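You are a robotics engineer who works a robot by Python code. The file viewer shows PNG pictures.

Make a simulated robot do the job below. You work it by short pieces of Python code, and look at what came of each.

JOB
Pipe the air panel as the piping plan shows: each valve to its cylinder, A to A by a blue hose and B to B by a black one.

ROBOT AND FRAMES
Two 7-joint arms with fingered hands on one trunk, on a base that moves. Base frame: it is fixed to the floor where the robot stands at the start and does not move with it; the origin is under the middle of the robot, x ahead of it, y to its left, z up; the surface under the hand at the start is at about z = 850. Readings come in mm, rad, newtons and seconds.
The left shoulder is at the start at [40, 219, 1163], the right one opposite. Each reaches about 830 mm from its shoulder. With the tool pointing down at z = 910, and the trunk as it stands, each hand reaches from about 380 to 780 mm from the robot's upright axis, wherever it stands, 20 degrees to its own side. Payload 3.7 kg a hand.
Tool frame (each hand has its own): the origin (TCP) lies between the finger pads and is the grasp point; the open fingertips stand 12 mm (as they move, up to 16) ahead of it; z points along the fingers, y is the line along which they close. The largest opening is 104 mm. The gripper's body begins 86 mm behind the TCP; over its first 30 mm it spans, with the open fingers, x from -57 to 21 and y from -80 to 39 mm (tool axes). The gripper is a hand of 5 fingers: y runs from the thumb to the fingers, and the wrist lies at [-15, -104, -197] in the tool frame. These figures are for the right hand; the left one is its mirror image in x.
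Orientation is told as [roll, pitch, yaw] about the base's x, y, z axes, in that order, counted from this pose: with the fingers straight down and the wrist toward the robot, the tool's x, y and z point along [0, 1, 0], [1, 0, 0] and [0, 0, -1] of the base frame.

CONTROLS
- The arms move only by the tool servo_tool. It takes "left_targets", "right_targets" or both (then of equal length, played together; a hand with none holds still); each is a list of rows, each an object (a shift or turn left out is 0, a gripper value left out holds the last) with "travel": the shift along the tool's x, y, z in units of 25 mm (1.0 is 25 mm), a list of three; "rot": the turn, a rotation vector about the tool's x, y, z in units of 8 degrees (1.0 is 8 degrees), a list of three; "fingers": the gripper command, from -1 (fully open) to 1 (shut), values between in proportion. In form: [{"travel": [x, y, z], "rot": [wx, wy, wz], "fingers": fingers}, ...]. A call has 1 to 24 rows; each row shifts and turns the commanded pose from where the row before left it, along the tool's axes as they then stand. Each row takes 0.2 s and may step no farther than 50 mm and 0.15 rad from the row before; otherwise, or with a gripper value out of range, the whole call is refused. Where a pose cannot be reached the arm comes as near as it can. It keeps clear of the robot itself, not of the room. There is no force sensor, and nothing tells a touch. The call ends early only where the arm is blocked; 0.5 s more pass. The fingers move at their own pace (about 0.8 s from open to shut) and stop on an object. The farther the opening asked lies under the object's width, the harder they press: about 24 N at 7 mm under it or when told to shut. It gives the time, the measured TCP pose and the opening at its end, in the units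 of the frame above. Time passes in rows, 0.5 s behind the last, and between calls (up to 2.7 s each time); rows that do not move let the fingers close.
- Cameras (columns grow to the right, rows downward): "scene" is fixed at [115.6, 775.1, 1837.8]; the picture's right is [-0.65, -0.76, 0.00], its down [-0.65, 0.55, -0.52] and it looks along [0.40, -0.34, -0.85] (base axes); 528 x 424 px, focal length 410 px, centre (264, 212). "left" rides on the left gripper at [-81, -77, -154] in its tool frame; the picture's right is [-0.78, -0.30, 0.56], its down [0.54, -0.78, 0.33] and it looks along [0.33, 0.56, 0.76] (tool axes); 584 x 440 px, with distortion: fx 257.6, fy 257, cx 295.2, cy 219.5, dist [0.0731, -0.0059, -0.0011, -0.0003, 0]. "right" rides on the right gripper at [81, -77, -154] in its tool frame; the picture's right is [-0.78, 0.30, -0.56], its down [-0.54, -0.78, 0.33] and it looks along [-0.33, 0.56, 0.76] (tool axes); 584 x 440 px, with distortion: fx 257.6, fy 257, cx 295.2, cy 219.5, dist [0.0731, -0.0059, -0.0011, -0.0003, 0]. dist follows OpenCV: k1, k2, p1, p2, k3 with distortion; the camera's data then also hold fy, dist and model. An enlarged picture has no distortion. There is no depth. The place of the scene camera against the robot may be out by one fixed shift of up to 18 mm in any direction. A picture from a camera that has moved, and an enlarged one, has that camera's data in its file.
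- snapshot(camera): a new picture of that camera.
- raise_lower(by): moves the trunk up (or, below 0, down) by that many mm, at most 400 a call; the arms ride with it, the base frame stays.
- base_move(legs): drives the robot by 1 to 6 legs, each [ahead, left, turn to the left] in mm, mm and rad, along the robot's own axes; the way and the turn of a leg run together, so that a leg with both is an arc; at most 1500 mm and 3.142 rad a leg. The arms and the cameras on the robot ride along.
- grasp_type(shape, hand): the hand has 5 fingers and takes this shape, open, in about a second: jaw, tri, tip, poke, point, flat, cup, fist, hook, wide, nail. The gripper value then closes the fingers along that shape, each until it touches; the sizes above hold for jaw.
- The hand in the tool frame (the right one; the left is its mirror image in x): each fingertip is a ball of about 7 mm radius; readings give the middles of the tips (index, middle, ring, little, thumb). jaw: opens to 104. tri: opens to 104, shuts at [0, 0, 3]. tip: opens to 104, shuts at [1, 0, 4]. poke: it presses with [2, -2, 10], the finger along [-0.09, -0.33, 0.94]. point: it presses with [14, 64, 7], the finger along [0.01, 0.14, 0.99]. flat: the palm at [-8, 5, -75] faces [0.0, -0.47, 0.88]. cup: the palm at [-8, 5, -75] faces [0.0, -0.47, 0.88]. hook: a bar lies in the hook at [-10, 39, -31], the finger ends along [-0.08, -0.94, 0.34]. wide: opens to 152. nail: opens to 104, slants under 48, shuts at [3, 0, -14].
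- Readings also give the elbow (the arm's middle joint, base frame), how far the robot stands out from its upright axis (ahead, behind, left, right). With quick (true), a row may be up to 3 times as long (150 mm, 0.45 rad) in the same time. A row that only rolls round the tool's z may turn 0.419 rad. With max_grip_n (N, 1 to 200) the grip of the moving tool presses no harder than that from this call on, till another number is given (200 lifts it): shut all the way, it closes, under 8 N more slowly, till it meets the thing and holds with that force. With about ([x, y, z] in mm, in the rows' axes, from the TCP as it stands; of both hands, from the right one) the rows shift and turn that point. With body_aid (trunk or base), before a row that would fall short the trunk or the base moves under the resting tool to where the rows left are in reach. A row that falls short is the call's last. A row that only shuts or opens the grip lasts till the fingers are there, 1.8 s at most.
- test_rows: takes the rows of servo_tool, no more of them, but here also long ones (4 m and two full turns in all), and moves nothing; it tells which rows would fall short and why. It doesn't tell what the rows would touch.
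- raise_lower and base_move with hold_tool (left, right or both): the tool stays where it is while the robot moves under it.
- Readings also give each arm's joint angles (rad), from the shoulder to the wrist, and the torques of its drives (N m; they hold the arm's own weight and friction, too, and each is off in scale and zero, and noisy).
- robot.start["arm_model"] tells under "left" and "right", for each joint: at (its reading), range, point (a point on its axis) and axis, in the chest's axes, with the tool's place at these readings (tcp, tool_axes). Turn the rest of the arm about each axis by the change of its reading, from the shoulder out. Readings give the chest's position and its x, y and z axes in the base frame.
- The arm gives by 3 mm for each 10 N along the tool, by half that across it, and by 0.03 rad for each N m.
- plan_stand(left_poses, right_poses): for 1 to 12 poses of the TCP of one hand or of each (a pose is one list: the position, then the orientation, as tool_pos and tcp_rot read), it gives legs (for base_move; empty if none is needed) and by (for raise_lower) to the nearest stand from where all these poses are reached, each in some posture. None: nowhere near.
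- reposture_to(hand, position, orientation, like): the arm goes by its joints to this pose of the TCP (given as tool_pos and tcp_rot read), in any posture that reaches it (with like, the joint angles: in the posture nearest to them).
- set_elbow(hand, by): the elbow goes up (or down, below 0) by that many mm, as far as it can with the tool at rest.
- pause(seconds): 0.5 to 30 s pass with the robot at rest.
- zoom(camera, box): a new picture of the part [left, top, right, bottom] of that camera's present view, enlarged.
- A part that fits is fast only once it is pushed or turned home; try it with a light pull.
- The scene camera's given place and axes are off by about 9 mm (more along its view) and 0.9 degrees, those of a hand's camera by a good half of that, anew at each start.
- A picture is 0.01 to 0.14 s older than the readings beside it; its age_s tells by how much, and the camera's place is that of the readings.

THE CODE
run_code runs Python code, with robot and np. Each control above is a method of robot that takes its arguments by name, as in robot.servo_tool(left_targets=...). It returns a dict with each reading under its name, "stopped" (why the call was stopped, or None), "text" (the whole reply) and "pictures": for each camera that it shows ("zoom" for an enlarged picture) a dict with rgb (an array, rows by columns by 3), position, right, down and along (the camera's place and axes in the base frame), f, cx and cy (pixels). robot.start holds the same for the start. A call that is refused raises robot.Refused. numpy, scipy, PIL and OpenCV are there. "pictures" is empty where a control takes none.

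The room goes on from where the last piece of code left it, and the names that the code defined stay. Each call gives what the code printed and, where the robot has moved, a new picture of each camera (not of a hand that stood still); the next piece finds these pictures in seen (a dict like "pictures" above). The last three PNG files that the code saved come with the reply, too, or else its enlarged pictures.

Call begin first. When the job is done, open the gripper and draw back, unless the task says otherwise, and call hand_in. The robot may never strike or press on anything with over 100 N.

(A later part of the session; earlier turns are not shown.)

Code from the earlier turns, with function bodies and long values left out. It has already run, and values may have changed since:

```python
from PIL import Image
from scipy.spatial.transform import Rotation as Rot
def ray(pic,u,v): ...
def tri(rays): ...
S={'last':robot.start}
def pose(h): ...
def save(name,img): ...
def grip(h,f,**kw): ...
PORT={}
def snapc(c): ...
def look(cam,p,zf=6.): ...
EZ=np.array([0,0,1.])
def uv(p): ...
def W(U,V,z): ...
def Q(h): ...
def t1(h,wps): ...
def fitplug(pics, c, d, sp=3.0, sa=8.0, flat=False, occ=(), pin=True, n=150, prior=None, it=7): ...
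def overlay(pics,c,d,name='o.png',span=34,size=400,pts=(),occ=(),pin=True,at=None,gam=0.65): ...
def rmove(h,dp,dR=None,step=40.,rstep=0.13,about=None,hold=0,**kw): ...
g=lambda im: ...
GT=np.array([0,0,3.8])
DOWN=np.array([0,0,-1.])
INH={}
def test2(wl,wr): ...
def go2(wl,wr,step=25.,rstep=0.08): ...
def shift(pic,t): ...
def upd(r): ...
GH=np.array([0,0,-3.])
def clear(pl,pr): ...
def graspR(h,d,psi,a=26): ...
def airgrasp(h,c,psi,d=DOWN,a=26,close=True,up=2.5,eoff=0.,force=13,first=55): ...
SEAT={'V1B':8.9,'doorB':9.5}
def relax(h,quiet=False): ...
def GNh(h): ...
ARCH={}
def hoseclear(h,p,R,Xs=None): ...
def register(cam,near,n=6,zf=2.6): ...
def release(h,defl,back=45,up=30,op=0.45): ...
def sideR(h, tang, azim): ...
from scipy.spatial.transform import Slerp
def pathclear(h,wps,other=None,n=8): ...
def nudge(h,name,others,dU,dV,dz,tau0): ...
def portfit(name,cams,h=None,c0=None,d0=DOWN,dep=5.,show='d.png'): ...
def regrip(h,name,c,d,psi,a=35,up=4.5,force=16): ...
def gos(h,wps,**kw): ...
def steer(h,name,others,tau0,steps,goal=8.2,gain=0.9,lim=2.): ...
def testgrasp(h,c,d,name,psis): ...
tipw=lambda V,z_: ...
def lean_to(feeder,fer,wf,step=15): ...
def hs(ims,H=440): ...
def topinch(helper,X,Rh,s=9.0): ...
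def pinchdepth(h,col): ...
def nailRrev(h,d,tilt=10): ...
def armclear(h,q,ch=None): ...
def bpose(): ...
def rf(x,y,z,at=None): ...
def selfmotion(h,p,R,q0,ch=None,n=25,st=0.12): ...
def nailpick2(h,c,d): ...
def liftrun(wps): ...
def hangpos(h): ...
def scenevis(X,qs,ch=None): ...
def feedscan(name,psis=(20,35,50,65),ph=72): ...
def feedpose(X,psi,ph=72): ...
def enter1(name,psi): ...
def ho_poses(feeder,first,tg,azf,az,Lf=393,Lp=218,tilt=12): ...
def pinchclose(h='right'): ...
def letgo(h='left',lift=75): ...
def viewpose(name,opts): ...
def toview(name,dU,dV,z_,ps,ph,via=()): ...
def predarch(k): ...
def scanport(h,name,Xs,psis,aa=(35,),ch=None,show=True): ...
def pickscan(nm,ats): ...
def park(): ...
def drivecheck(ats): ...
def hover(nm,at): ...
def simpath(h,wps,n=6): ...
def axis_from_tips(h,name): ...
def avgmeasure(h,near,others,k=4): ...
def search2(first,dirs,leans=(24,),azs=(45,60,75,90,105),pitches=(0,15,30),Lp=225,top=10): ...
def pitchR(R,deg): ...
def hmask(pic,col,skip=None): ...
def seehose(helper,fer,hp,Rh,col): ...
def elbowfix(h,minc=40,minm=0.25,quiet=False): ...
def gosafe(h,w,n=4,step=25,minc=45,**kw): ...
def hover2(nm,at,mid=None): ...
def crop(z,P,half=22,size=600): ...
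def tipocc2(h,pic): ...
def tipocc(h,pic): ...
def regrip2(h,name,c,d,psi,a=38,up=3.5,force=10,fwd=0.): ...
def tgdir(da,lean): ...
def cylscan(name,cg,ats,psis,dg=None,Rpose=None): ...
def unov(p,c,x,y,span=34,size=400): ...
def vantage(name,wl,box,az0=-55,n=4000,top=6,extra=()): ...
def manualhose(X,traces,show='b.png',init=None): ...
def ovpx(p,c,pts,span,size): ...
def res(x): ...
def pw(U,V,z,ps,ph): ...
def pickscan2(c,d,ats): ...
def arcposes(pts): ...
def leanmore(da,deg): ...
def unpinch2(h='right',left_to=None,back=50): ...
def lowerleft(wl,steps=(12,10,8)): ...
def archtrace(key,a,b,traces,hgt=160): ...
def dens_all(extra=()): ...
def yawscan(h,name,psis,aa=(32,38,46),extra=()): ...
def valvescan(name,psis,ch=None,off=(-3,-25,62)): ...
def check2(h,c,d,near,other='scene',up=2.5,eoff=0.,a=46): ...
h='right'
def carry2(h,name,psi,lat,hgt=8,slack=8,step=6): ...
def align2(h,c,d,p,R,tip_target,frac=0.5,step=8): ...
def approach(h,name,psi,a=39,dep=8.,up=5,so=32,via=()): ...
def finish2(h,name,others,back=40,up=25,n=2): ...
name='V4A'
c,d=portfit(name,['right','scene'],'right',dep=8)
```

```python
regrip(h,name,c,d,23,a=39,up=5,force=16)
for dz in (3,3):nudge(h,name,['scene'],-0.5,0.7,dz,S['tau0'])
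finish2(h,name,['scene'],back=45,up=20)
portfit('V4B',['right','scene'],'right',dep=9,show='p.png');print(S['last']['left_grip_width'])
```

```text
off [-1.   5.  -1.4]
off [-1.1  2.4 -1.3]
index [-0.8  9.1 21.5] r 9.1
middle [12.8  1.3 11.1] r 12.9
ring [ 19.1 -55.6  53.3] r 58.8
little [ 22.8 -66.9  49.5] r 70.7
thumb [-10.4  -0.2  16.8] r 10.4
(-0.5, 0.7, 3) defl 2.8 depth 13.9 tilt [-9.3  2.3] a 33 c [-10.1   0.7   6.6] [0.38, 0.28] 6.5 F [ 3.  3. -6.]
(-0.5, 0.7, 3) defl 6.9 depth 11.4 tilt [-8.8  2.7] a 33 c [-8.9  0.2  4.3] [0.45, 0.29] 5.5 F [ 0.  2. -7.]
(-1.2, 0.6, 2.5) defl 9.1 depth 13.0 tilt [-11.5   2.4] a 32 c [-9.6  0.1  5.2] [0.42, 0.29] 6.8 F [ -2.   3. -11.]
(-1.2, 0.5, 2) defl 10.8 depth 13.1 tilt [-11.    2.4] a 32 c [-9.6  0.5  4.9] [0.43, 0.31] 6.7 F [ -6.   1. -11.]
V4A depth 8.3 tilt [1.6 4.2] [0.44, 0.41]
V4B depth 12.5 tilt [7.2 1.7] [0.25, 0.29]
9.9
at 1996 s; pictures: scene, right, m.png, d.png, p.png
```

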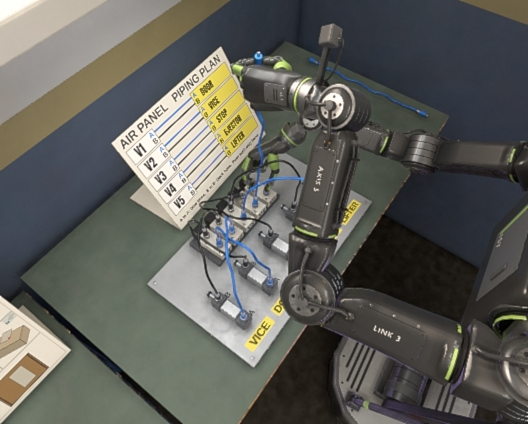

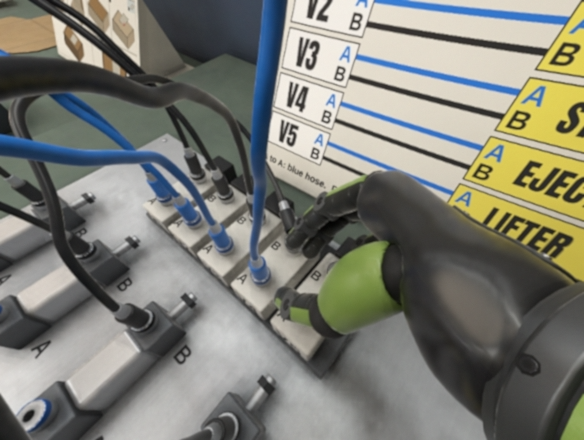

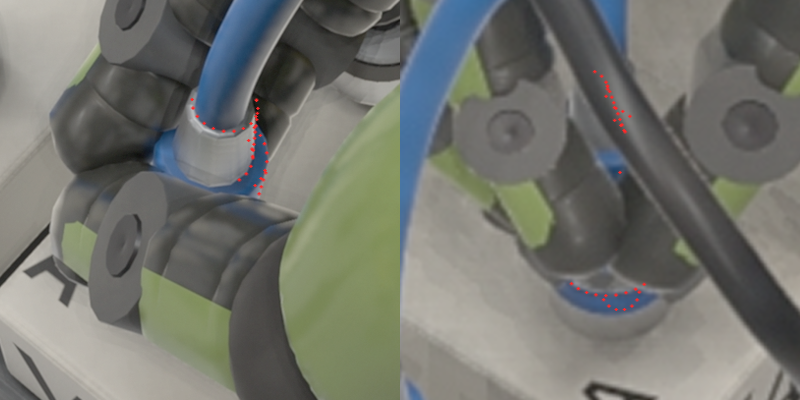

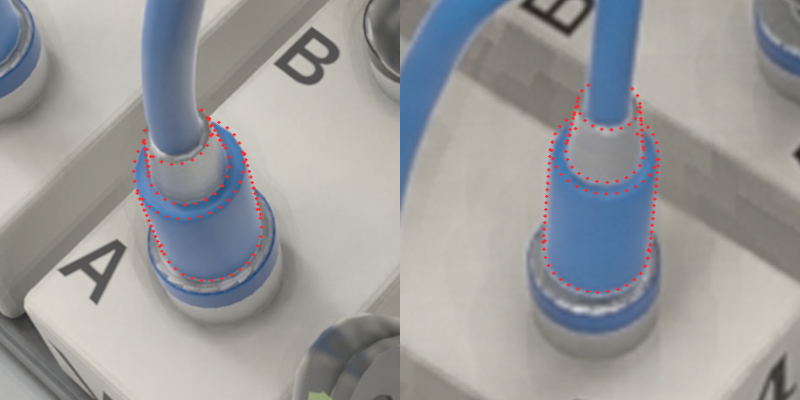

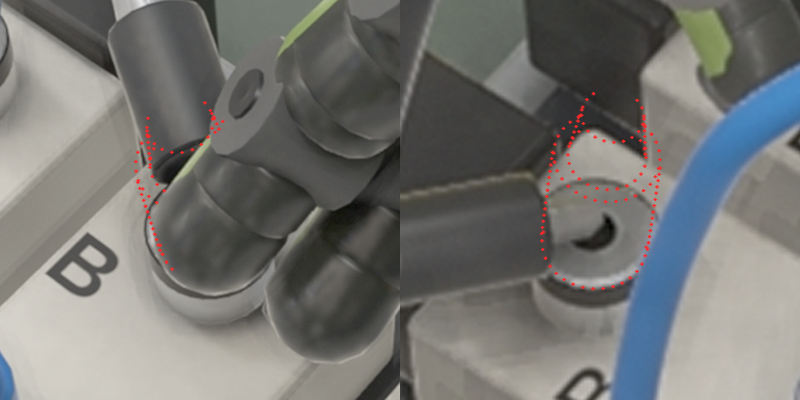

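```python
pR,RR=pose('right');gos('right',[(pR+W(5,-25,25),RR)],step=8)
P4=PORT['V4B']+W(0,10,20);zr=look('right',P4,4);zs=look('scene',P4,6);zs2=look('scene',W(630,280,1020),4);save('t.png',hs([g(zr['rgb']),g(zs['rgb']),g(zs2['rgb'])]))
```

```text
right at [594.2 346.3 969.8] err [ 2.15 -1.17 -0.9 ] [ 0.15 -0.1   0.06] w 30.5
at 1997 s; pictures: scene, right, t.png
```

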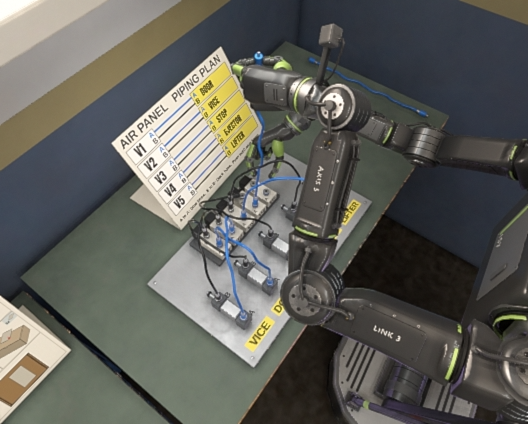

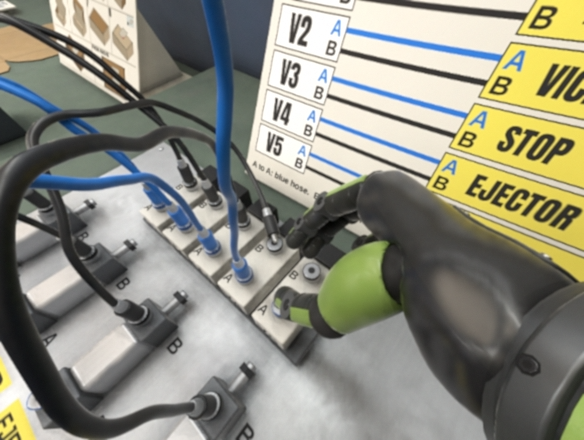

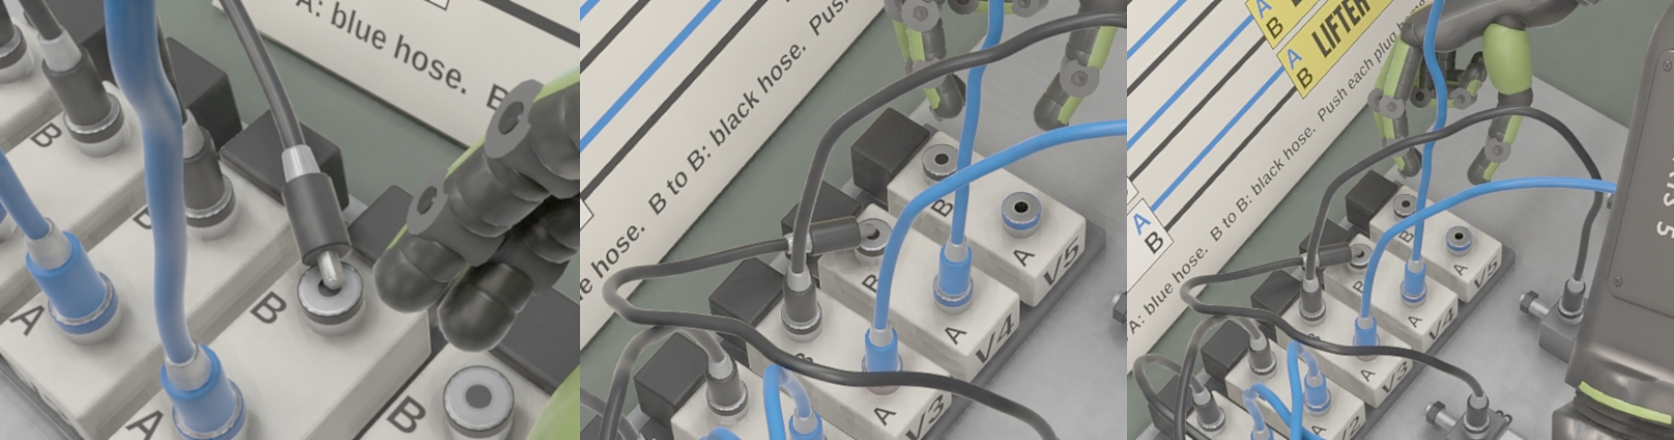

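```python
near=PORT['V4B'];t=register('right',near);zr_=shift(zr,t);k=443/440;k2=424/440
cn,e=tri([ray(zr_,316*k,216*k),ray(zs,(837-580)*k2,235*k2)]);fn,e2=tri([ray(zr_,294*k,149*k),ray(zs,(787-580)*k2,245*k2)]);dn=(cn-fn)/np.linalg.norm(cn-fn);print(uv(cn),np.round(e,1),uv(dn),np.round(e2,1))
z6=shift(look('right',cn,6),t);c,d,s=fitplug([z6,zs],cn,dn,sp=1.2,sa=6);print(uv(c),uv(d),s,'tip',uv(c+20.5*d-near));overlay([z6,zs],c,d,name='f.png',span=45,size=500)
S['cd']=(c.copy(),d.copy())
# coil top of V3: front-left corner etc.
for a_,b_ in (((262,112),(741,272)),((219,155),(709,303))):
    P3,e=tri([ray(zr_,a_[0]*k,a_[1]*k),ray(zs,(b_[0]-580)*k2,b_[1]*k2)]);print(uv(P3),np.round(e,1))
P4=W(640,320,1000);S['views']=[look('scene',P4,3.5),look('right',P4,1.5)];save('b.png',hs([g(v['rgb']) for v in S['views']]))
```

```text
reg right [ 0.21  1.54 -0.96] ['v4B', 'v5B', 'V5B', 'v4A', 'v5A', 'v3A'] res 0.7
[695.25 270.97 918.93] [1.2 1.2] [-0.53 -0.84 -0.16] [0.6 0.6]
[696.67 271.67 917.28] [-0.52 -0.84 -0.18] [0.48, 0.34] tip [ 0.49 -2.79  2.55]
[714.96 310.5  917.96] [0.7 0.7]
[713.53 324.83 901.08] [10.2 10.2]
at 1997 s; pictures: f.png, b.png
```

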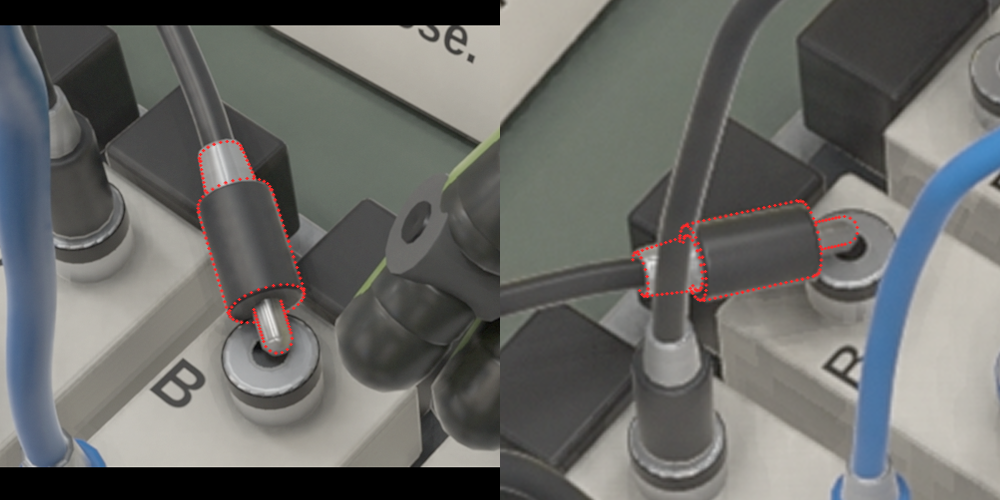

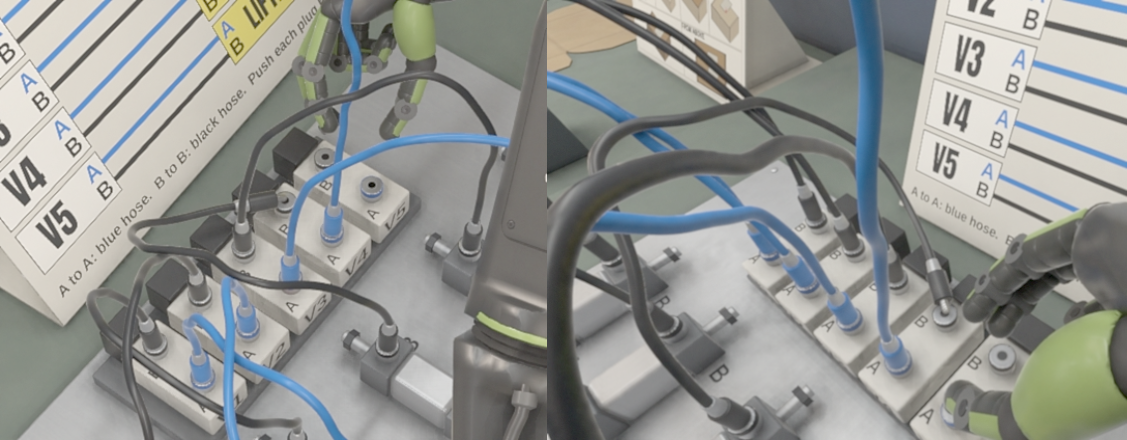

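```python
c,d=S['cd'];A=c-21*d;B=PORT['ejB']+[0,0,33]
kn=np.array([A,W(718,335,940),W(690,375,985),W(630,355,1020),W(570,315,1010),B]);sk=np.r_[0,np.cumsum(np.linalg.norm(np.diff(kn,axis=0),axis=1))];ss=np.linspace(0,sk[-1],17)[1:-1]
XB=manualhose(np.array([A,B]),[[(255,204),(220,209),(180,216),(150,222),(135,232),(140,245),(165,250),(195,255),(220,268),(250,280),(290,285),(330,287),(360,297),(380,312),(388,324)],
 [(931,256),(918,222),(900,190),(875,160),(840,135),(800,115),(765,104),(730,107),(690,118),(650,122),(615,135),(595,160),(598,185),(620,230),(630,270),(648,305),(658,318)]],init=np.array([np.interp(ss,sk,kn[:,i]) for i in range(3)]).T)
ARCH4B0=ARCH['4B'].copy();ARCH['4B']=XB
for k in ('1A','1B','2A','2B'):print(k,[uv(x).round().astype(int).tolist() for x in ARCH[k][::2]])
```

```text
[[708, 289, 921], [721, 311, 929], [729, 333, 941], [731, 354, 958], [724, 371, 976], [710, 383, 994], [694, 393, 1011], [672, 391, 1024], [648, 386, 1031], [624, 386, 1038], [600, 381, 1040], [589, 367, 1030], [582, 351, 1015], [572, 337, 1000], [566, 324, 980], [560, 315, 958], [554, 307, 936]] 396.8541639635057
1A [[641, 408, 944], [639, 413, 995], [619, 424, 1042], [581, 440, 1070], [537, 448, 1094], [498, 445, 1076], [476, 435, 1033], [474, 423, 985], [479, 413, 936]]
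1B [[686, 408, 944], [692, 421, 992], [683, 442, 1036], [650, 452, 1071], [603, 459, 1092], [557, 455, 1083], [542, 451, 1033], [542, 425, 986], [554, 413, 936]]
2A [[641, 358, 944], [622, 385, 984], [618, 393, 1034], [595, 418, 1068], [563, 455, 1078], [528, 490, 1072], [504, 508, 1032], [487, 518, 985], [479, 518, 936]]
2B [[686, 358, 944], [681, 373, 994], [668, 401, 1034], [651, 430, 1071], [612, 459, 1089], [588, 498, 1076], [573, 515, 1033], [558, 520, 985], [554, 518, 936]]
at 1997 s; pictures: b.png
```

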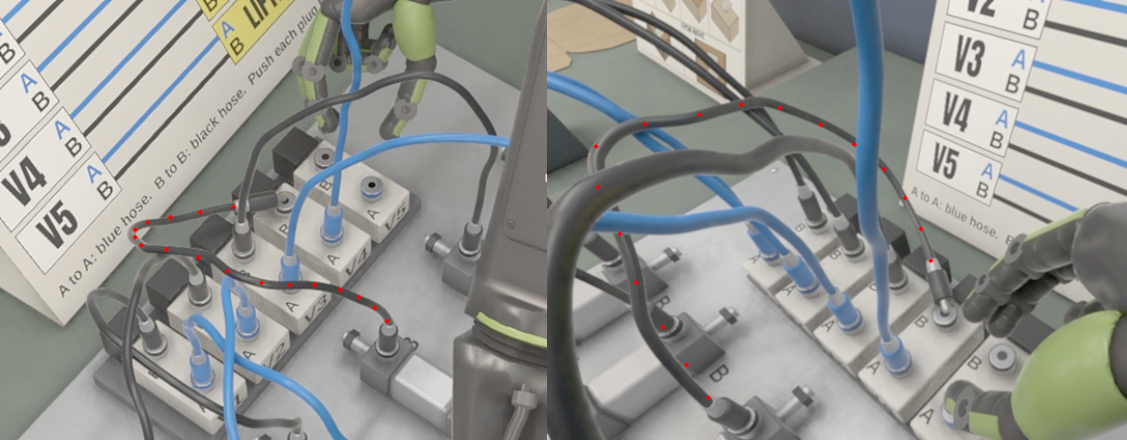

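```python
ARCH['3B'][1]=W(685,303,969);ARCH['3B'][2]=W(682,294,993);ARCH['3B'][3]=W(677,287,1017)
for lean in (6,10):
    print('lean',lean);search2('V4A',(190,215),leans=(lean,),azs=(75,90,105),pitches=(0,15),top=4)
p,R=pose('left');print('Lf now',np.linalg.norm(p+R@(GNh('left')+[21,0,0])-PORT['V4A']-[0,0,32.5]),uv(p))
tg=tgdir(205,8);fer,wf,hp,Rh=ho_poses('left','V4A',tg,-45,98,394,228)
Rh=pitchR(sideR('right',tgdir(185,16),98),6)
print(uv(wf[0]),uv(hp),t1('left',[wf]),simpath('left',[wf]),hoseclear('right',hp-Rh@GH,Rh),clear(wf,(hp-Rh@GH,Rh))[0])
pR,RR=pose('right');pre=hp-Rh@GH-Rh[:,2]*55
wr=[(pR+W(0,-50,50),RR),(W(665,125,1130),Slerp([0,1],Rot.from_matrix([RR,Rh]))(0.6).as_matrix()),(pre+Rh@[0,40,0]-Rh[:,2]*20,Rh)]
print(t1('right',wr),pathclear('right',wr),simpath('right',wr))
```

```text
lean 6
dir 190 lean 6 az 105 pitch 0 | hoses 38 hands 130 marg 0.81 line 0 [270, 124]
dir 215 lean 6 az 90 pitch 0 | hoses 37 hands 130 marg 0.92 line 5 [327, 114]
dir 215 lean 6 az 105 pitch 0 | hoses 42 hands 130 marg 0.77 line 5 [264, 129]
dir 190 lean 6 az 90 pitch 0 | hoses 33 hands 130 marg 0.90 line 0 [326, 110]
lean 10
dir 215 lean 10 az 105 pitch 0 | hoses 36 hands 130 marg 0.76 line 3 [265, 132]
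dir 215 lean 10 az 90 pitch 0 | hoses 33 hands 130 marg 0.89 line 3 [318, 117]
dir 190 lean 10 az 90 pitch 15 | hoses 37 hands 100 marg 0.77 line -1 [335, 133]
dir 190 lean 10 az 105 pitch 15 | hoses 41 hands 108 marg 0.94 line -1 [307, 144]
Lf now 390.60170472253003 [ 650.96  226.17 1346.7 ]
[ 602.6   220.35 1349.44] [ 612.65  243.91 1169.5 ] every row is in reach [(0.53, 119, 221, [337, 499, 1158])] [ 56  71  46  87  59  49  51  63  92 126 181 165] 124
every row is in reach [(160, 67), (160, 96), (133, 100)] [(0.67, 137, 223, [347, -85, 1072]), (0.71, 201, 227, [336, -95, 1060]), (0.62, 196, 233, [326, -52, 1030])]
at 1997 s; pictures: scene
```

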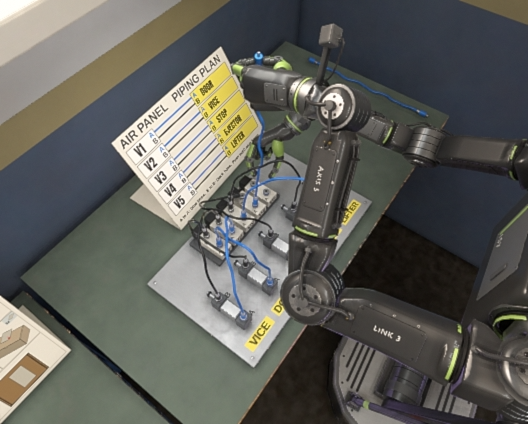

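```python
fer,wf,hp,_=ho_poses('left','V4A',tg,-45,98,390,228)
gos('right',wr[:2],step=20)
lean_to('left',fer,wf,step=10);print(armclear('left',Q('left')),S['last']['left_grip_width'])
X=seehose('right',fer,hp,Rh,'blue');print(Q('right'),uv(np.array(S['last']['right_elbow'])))
```

```text
right at [ 618.4  273.4 1130.6] err [-0.34  2.02 -0.6 ] [-0.18  0.03  0.14] w 30.5
left at [ 534.8  355.4 1347.5] err [ 0.93 -1.3  -2.02] [ 0.13 -0.15 -0.08] w 9.9
([119, 131], [337, 499, 1159]) 9.9
clear [(133, 91)]
[[641, 257, 944], [640, 252, 968], [641, 246, 992], [641, 241, 1016], [637, 231, 1038], [634, 229, 1063], [638, 229, 1090], [639, 229, 1116], [632, 223, 1139], [626, 220, 1163], [627, 218, 1187], [629, 222, 1210], [623, 227, 1233], [618, 227, 1259], [612, 224, 1285], [604, 225, 1310], [593, 235, 1332]]
[ 0.66  0.26 -0.1   1.57  1.48 -0.94  0.45] [285.16 -66.05 998.1 ]
at 2005 s; pictures: scene, right, left, b.png
```

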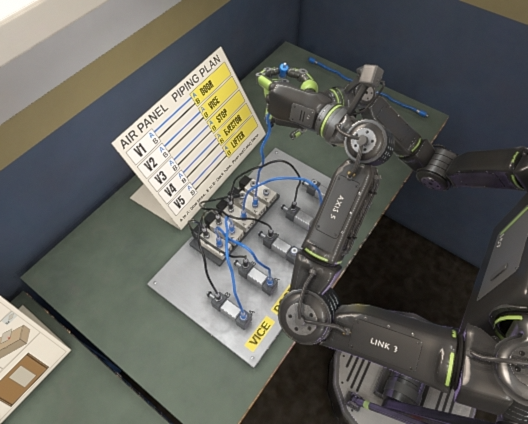

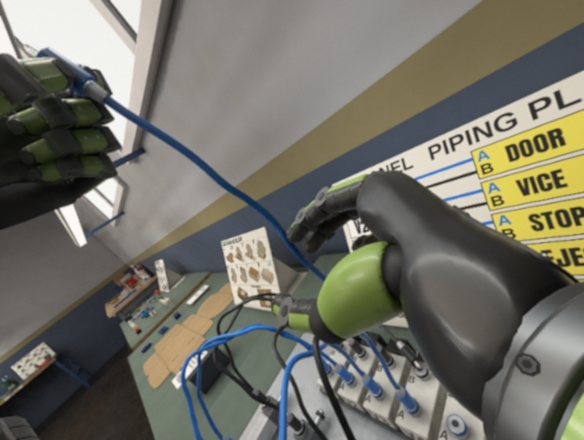

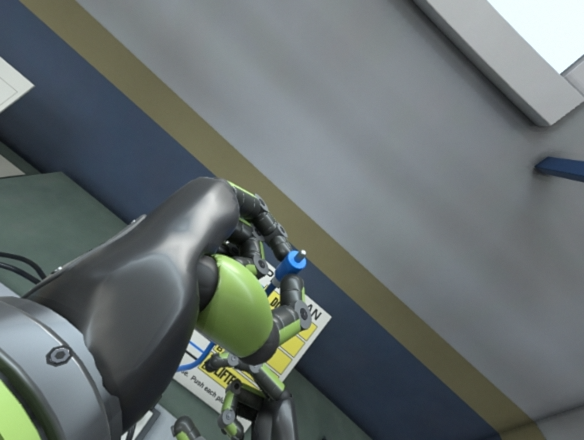

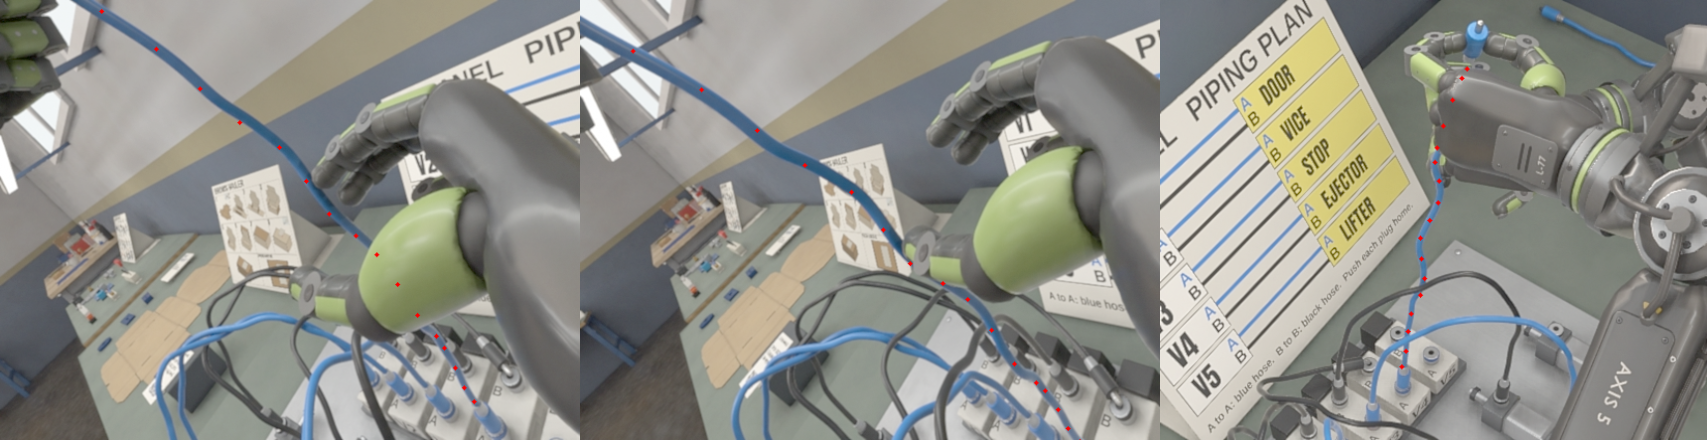

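```python
upd(robot.set_elbow(hand='right',by=60.))
Rh2=topinch('right',X,Rh,9.3)
pinchdepth('right','blue')
```

```text
[ 626.2   219.83 1169.99] [(129, 56)]
right at [ 555.9  362.9 1170.8] err [ 1.4  -1.39 -0.85] [-0.06  0.26 -0.06] w 38.9
[(np.float64(5.93), array([-8.5,  3. , -5. ])), (np.float64(5.42), array([-0.9,  3.6, -5.5])), (np.float64(5.58), array([ 6.7,  4.8, -6.3]))]
at 2008 s; pictures: scene, right, t.png
```

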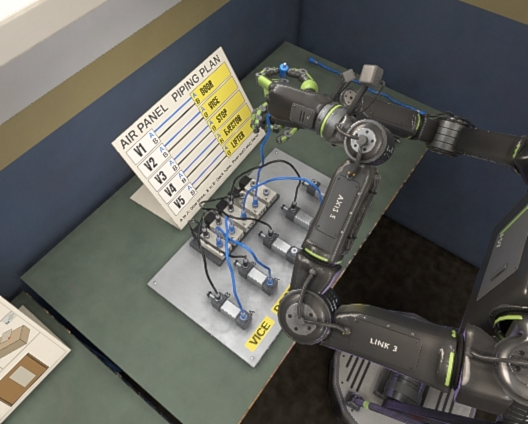

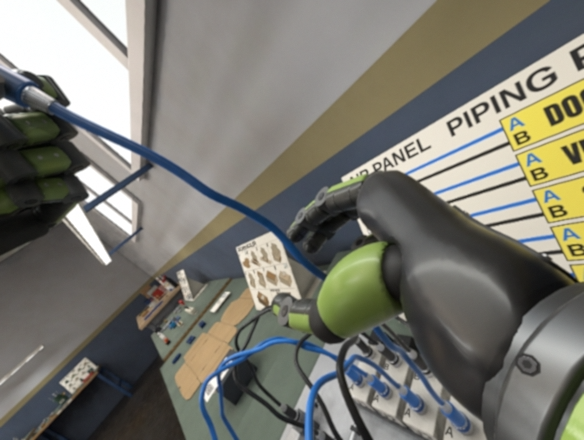

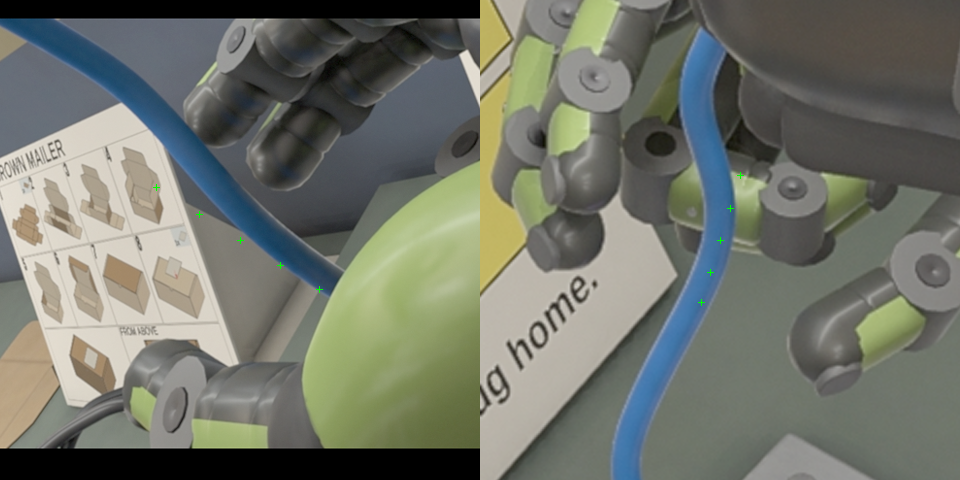

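```python
pR,RR=pose('right');rmove('right',RR[:,1]*2.5,step=3);pinchclose();save('p.png',np.array(Image.open('t.png')))
def leanboth(pp_new,da,degR,degL,yaw=0,go_=True):
    pR,RR=pose('right');pL,RL=pose('left');pp=pR+RR@GH;ax=np.cross(EZ,W(np.cos(np.radians(da)),np.sin(np.radians(da)),0))
    Z=Rot.from_euler('z',np.radians(yaw)).as_matrix();dR=Z@Rot.from_rotvec(ax*np.radians(degR)).as_matrix();dL=Rot.from_rotvec(ax*np.radians(degL)).as_matrix()
    wr=[(pp_new-dR@RR@GH,dR@RR)];wl=[(pp_new+dL@(pL-pp)*0.99,dL@RL)]
    print('pinch-ferrule',np.linalg.norm(pp-fer).round(),'->',np.linalg.norm(pp_new-fer).round(),'x',uv(wr[0][1][:,0]).round(2),'left',uv(wl[0][0]).round(),'hands',clear(wl[0],wr[0])[0],hoseclear('right',*wr[0]).min(),simpath('left',wl),simpath('right',wr))
    tx=test2(wl,wr);print(tx[:200])
    if go_ and 'every row' in tx:go2(wl,wr,step=8,rstep=0.04)
leanboth(W(614,242,1167),170,14,24,yaw=-5,go_=False)
```

```text
0.2 [[9.0, 1.9, 3.5], [-10.0, -1.3, 3.8], [-25.4, -8.1, -62.0], [-36.5, -8.2, -66.9], [-0.4, -3.8, 3.3]]
pinch-ferrule 230.0 -> 225.0 x [-0.43  0.07  0.9 ] left [ 521.  255. 1318.] hands 127 40 [(0.3, 124, 210, [276, 553, 1066])] [(0.85, 119, 171, [304, -116, 1029])]
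every row is in reach
at 2013 s; pictures: scene, right, t.png, p.png
```

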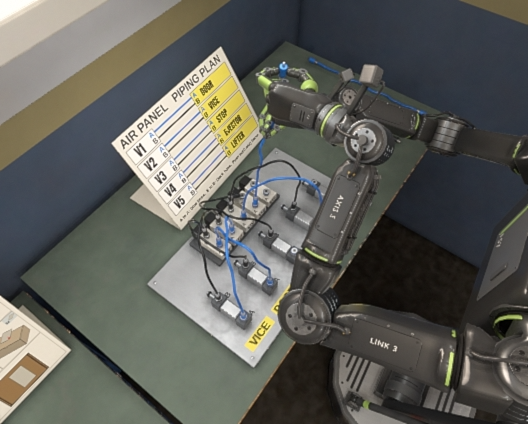

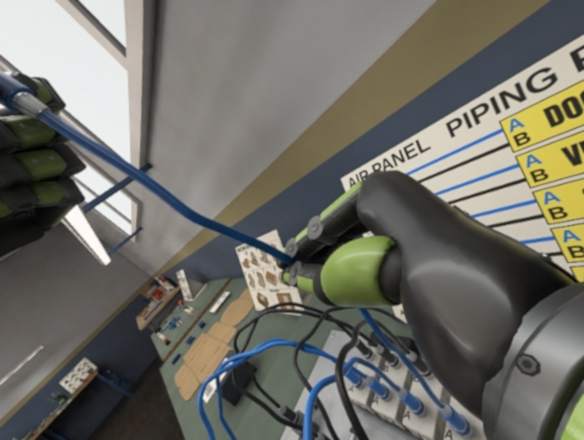

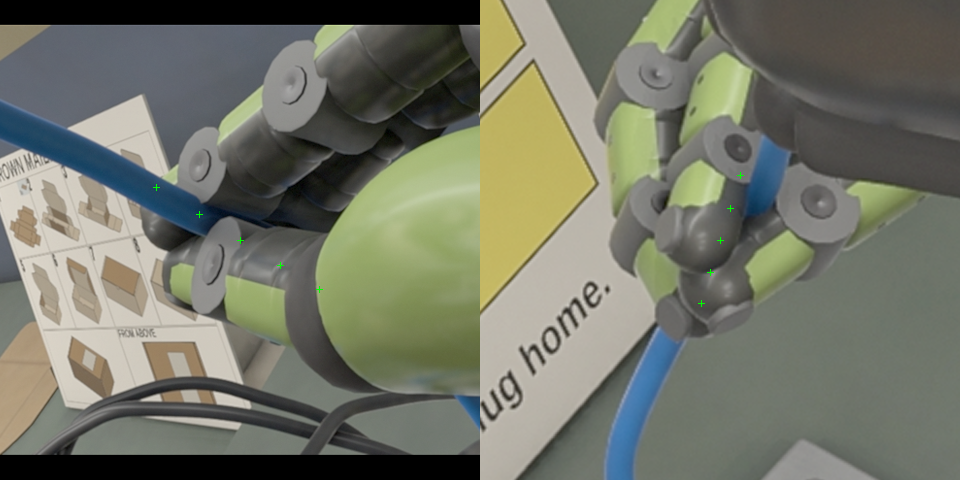

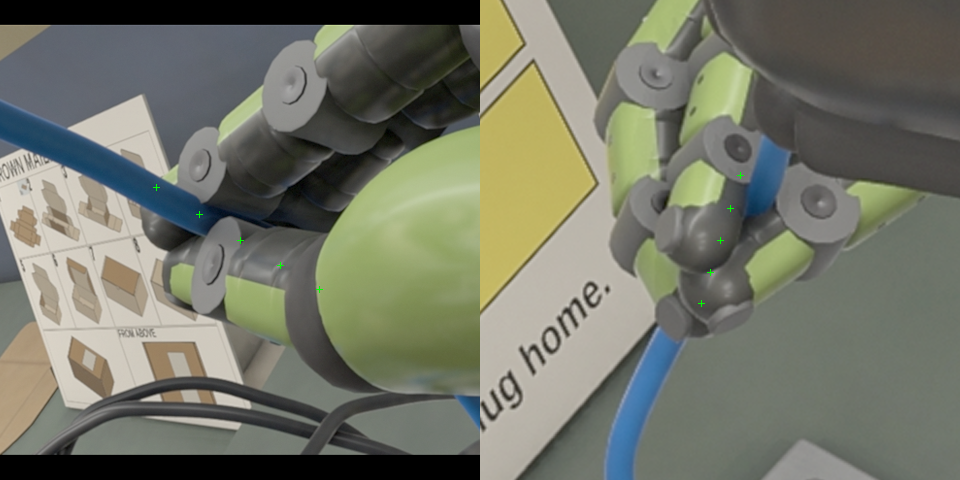

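```python
leanboth(W(616,246,1168),160,13,24,yaw=-16)
a1=letgo()
upd(robot.grasp_type(shape='tri',hand='left'));grip('left',0.25);upd(robot.pause(seconds=2))
cg=W(470,285,1085);zs=look('scene',cg,5);save('t.png',hs([a1,g(zs['rgb']),g(snapc('right')['rgb'])]))
print(uv(pose('left')[0]))
```

```text
pinch-ferrule 230.0 -> 226.0 x [-0.38  0.17  0.91] left [ 526.  270. 1319.] hands 121 41 [(0.3, 124, 213, [269, 558, 1059])] [(0.81, 110, 133, [296, -120, 1022])]
every row is in reach
left [ 526.  269. 1318.] err [-0.   1.2  1.4] [0.  0.2 0.2] w 9.9 [ 0.92  0.38 -0.87  2.21 -0.45 -1.14  2.46]
right [ 617.  249. 1168.] err [-0.3  0.3 -0.5] [ 0.3 -0.1 -0.1] w 0.2 [ 0.74  0.47 -0.63  1.71  0.9  -0.3   1.11]
left at [ 413.7  378.7 1384.6] err [0.88 0.08 0.28] [0. 0. 0.] w 28.6
[ 490.29  272.79 1384.3 ]
at 2029 s; pictures: scene, right, left, t.png
```

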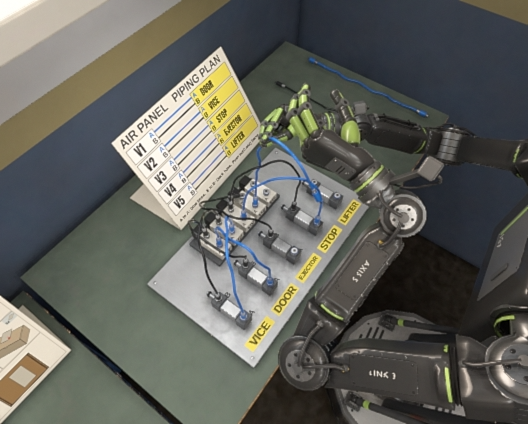

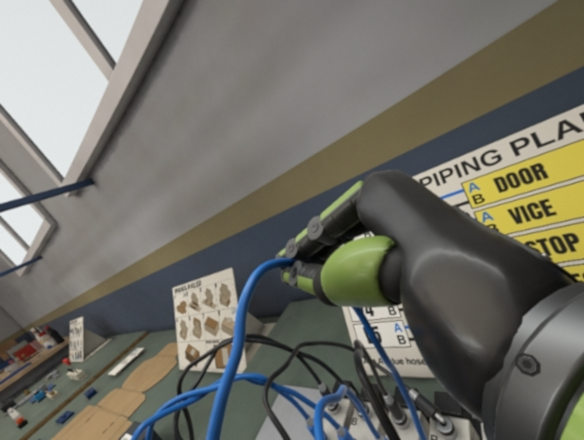

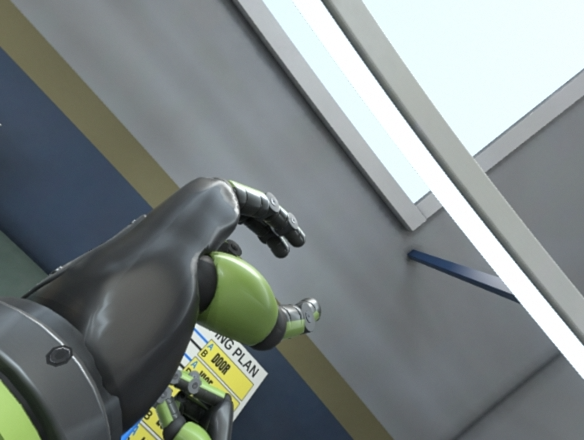

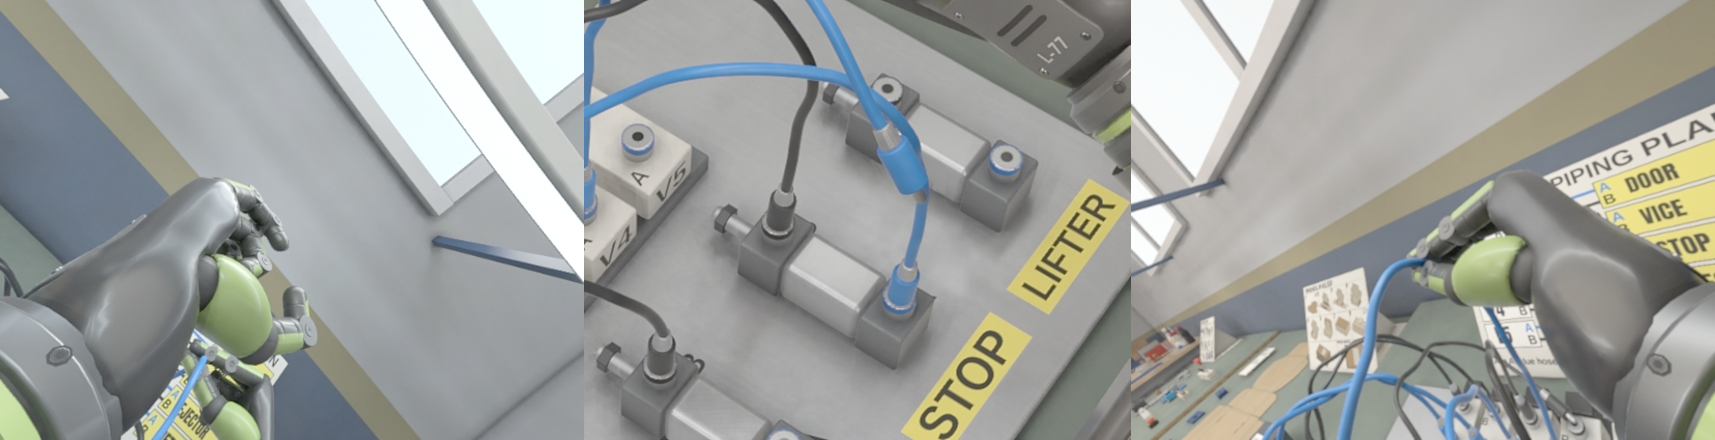

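```python
o_,r_=ray(zs,316*424/440,167*424/440)
for z_ in (1080,1100,1120):
    P=o_+r_*((z_-o_[2])/r_[2]);print(z_,uv(P).round(),np.linalg.norm(P-pose('right')[0]).round())
cg=o_+r_*((1105-o_[2])/r_[2])
cylscan('ejA',cg,[bpose(),(-10,205,6),(-10,240,12),(-10,200,15)],(40,50,60),dg=W(-0.62,0.15,-0.77))
```

```text
1080 [ 473.  248. 1080.] 169.0
1100 [ 467.  261. 1100.] 165.0
1120 [ 462.  274. 1120.] 164.0
(np.float64(12.133511365323823), np.float64(204.95115979654167), np.float64(5.6487833210931635)) R True 0.84 [302.0, -141.0, 1052.0]
    40 [(True, 0.6, 53, ([291, 214], [291, 547, 1362])), (True, 0.42, 22, ([237, 131], [183, 585, 1002]))]
    50 [(True, 0.54, 53, ([301, 211], [292, 514, 1385])), (True, 0.42, 32, ([288, 144], [124, 474, 930]))]
    60 [(True, 0.49, 53, ([311, 207], [291, 476, 1403])), (True, 0.22, 39, ([171, 126], [279, 569, 1098]))]
(-10, 205, 6) R True 0.94 [294.0, -138.0, 1067.0]
    40 [(True, 0.57, 53, ([290, 214], [276, 541, 1349])), (True, 0.5, 22, ([245, 132], [176, 584, 1014]))]
    50 [(True, 0.52, 53, ([299, 211], [277, 510, 1371])), (True, 0.43, 32, ([283, 144], [128, 489, 943]))]
    60 [(True, 0.49, 53, ([315, 207], [273, 470, 1395])), (True, 0.26, 39, ([191, 130], [251, 565, 1084]))]
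(-10, 240, 12) R True 0.81 [292.0, -138.0, 1073.0]
    40 [(True, 0.51, 53, ([290, 214], [269, 537, 1344])), (True, 0.55, 22, ([239, 132], [185, 591, 1023]))]
    50 [(True, 0.42, 53, ([298, 211], [268, 506, 1362])), (True, 0.4, 32, ([255, 144], [154, 529, 971]))]
    60 [(True, 0.31, 53, ([303, 207], [266, 472, 1373])), (True, 0.33, 39, ([274, 130], [135, 471, 951]))]
(-10, 200, 15) R True 0.78 [306.0, -143.0, 1049.0]
    40 [(True, 0.56, 53, ([302, 214], [248, 524, 1344])), (True, 0.62, 22, ([262, 132], [159, 577, 1027]))]
    50 [(True, 0.47, 53, ([308, 211], [250, 496, 1362])), (True, 0.46, 32, ([251, 144], [163, 550, 1013]))]
    60 [(True, 0.36, 53, ([313, 207], [251, 463, 1374])), (True, 0.36, 39, ([282, 130], [125, 464, 955]))]
at 2029 s; pictures: none, as the robot has not moved
```

```python
psi=46;zs=look('scene',cg,6)
Rg=graspR('left',W(-0.62,0.15,-0.77)/np.linalg.norm([0.62,0.15,0.77]),psi,44)
pL,RL=pose('left');Rm=Slerp([0,1],Rot.from_matrix([RL,Rg]))(0.5).as_matrix()
wps=[(W(445,340,1355),Rm),(W(412,335,1260),Rg),(W(398,318,1145),Rg)]
print(t1('left',wps),pathclear('left',wps))
gos('left',wps[:2],step=25);relax('left');gos('left',wps[2:],step=20)
zl=look('left',cg,3);save('t.png',hs([g(zl['rgb']),g(zs['rgb'])]))
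```

```text
every row is in reach [(162, 239), (189, 199), (130, 134)]
left at [ 324.2  422.8 1260.5] err [-0.86 -1.59 -0.5 ] [-0.38 -0.04 -0.02] w 38.7
left relax [ 2.05  0.51 -1.31  1.77  1.75 -2.02  2.16] -> [ 2.5   0.49 -1.89  1.77  2.04 -1.61  2.02] aim [ 2.5   0.5  -1.9   1.78  2.04 -1.6   2.01] dz 92
left at [ 313.4  400.4 1145.3] err [ 0.26  1.03 -0.3 ] [ 0.14 -0.15 -0.12] w 38.7
at 2036 s; pictures: scene, left, t.png
```

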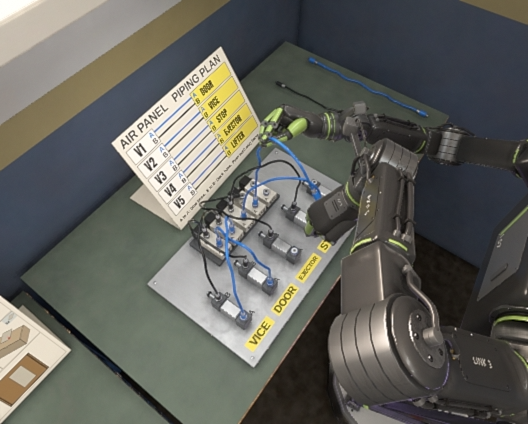

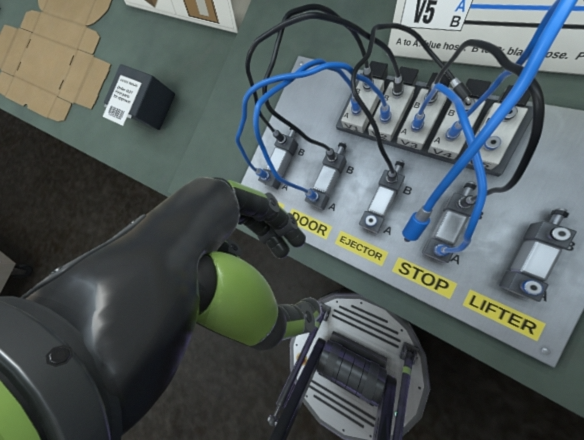

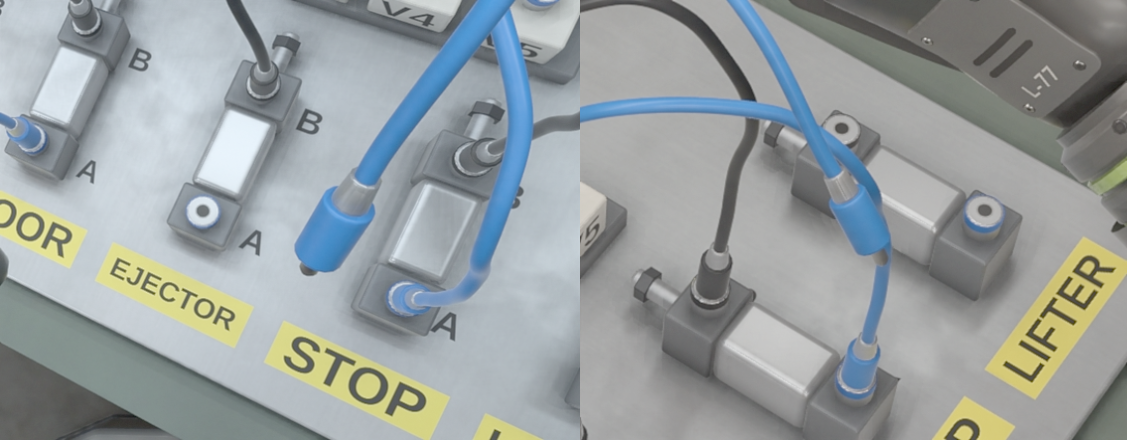

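```python
def twofit(zl,ul,ul2,zs,us,us2,sa=8):
    k=zl['rgb'].shape[0]/440;w0=int(zl['rgb'].shape[1]*440/zl['rgb'].shape[0]);k2=zs['rgb'].shape[0]/440
    cn,e=tri([ray(zl,ul[0]*k,ul[1]*k),ray(zs,(us[0]-w0)*k2,us[1]*k2)]);fn,e2=tri([ray(zl,ul2[0]*k,ul2[1]*k),ray(zs,(us2[0]-w0)*k2,us2[1]*k2)]);dn=(cn-fn)/np.linalg.norm(cn-fn);print(uv(cn),np.round(e,1),uv(dn))
    return cn,dn
cn,dn=twofit(zl,(333,232),(366,178),zs,(860,224),(838,174))
z2=look('left',cn,6);c,d,s=fitplug([z2,zs],cn,dn,sp=1.5,sa=8);print(uv(c),uv(d),s);overlay([z2,zs],c,d,name='f.png')
testgrasp('left',c,d,'ejA',(psi,))
if min(s)>0.35:
    r=airgrasp('left',c,psi,d,a=46,eoff=0.3,up=3,force=10,first=45);print(r is not None,S['last']['left_grip_width'],INH['left']);r=None
```

```text
[ 468.81  254.46 1090.  ] [0. 0.] [-0.54  0.02 -0.84]
[ 469.04  255.07 1093.8 ] [-0.63  0.04 -0.77] [0.54, 0.4]
46 every row is in reach [(110, 85), (74, 41), (67, 29)] [np.float64(0.6), np.float64(0.41)]
left at [ 366.   384.4 1119.2] err [ 0.1  -1.76 -0.2 ] [-0.17 -0.02  0.27] w 38.7
[ 468.71  254.35 1093.71] [-0.64  0.04 -0.77] [0.57]
[ 468.46  252.67 1093.38] [-0.64  0.04 -0.77] [0.59]
off e,y,d [-1.1  0.1 -0.9] [0.58]
[[-9.4, 6.2, 4.1], [9.5, 10.3, 3.6], [25.2, -4.3, -64.7], [37.2, -6.5, -70.9], [-0.5, -12.7, 2.8]]
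left in hand [ 3.14 -1.4   4.72] [ 0.65 -0.03  0.76] a=40.2 [0.54] w 5.2
True 5.2 (array([ 3.14, -1.4 ,  4.72]), array([ 0.65, -0.03,  0.76]))
at 2042 s; pictures: scene, left, f.png, o.png, ih_left.png
```

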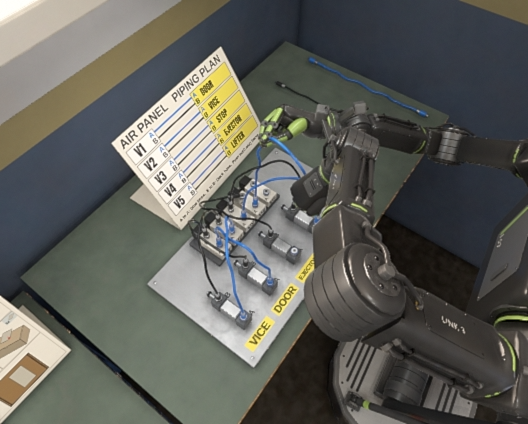

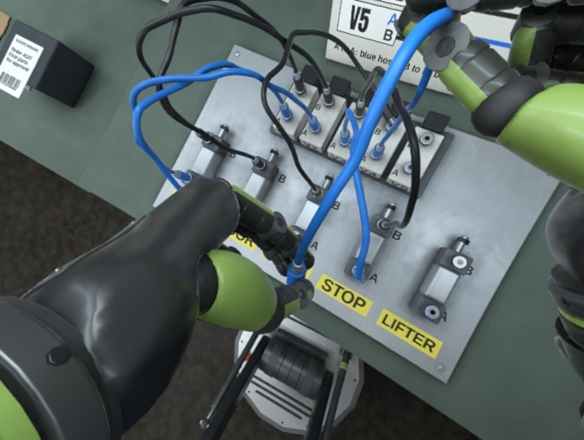

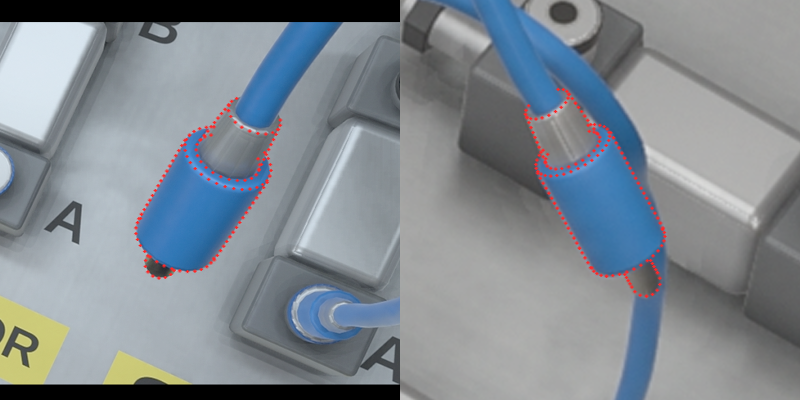

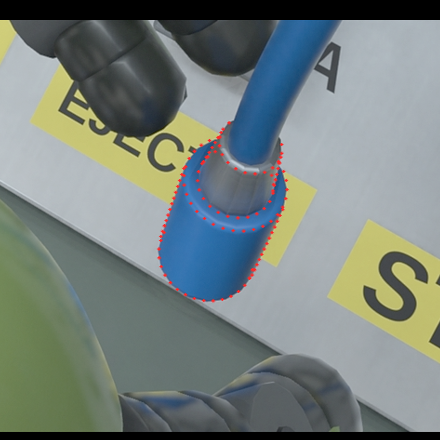

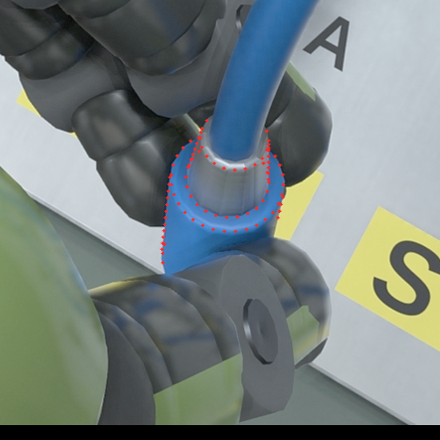

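```python
pL,RL=pose('left');unpinch2('right',(W(492,305,1098),RL))
```

```text
[(93, 41)]
[(105, 41)]
4.7
at 2047 s; pictures: scene, right, left, t.png
```

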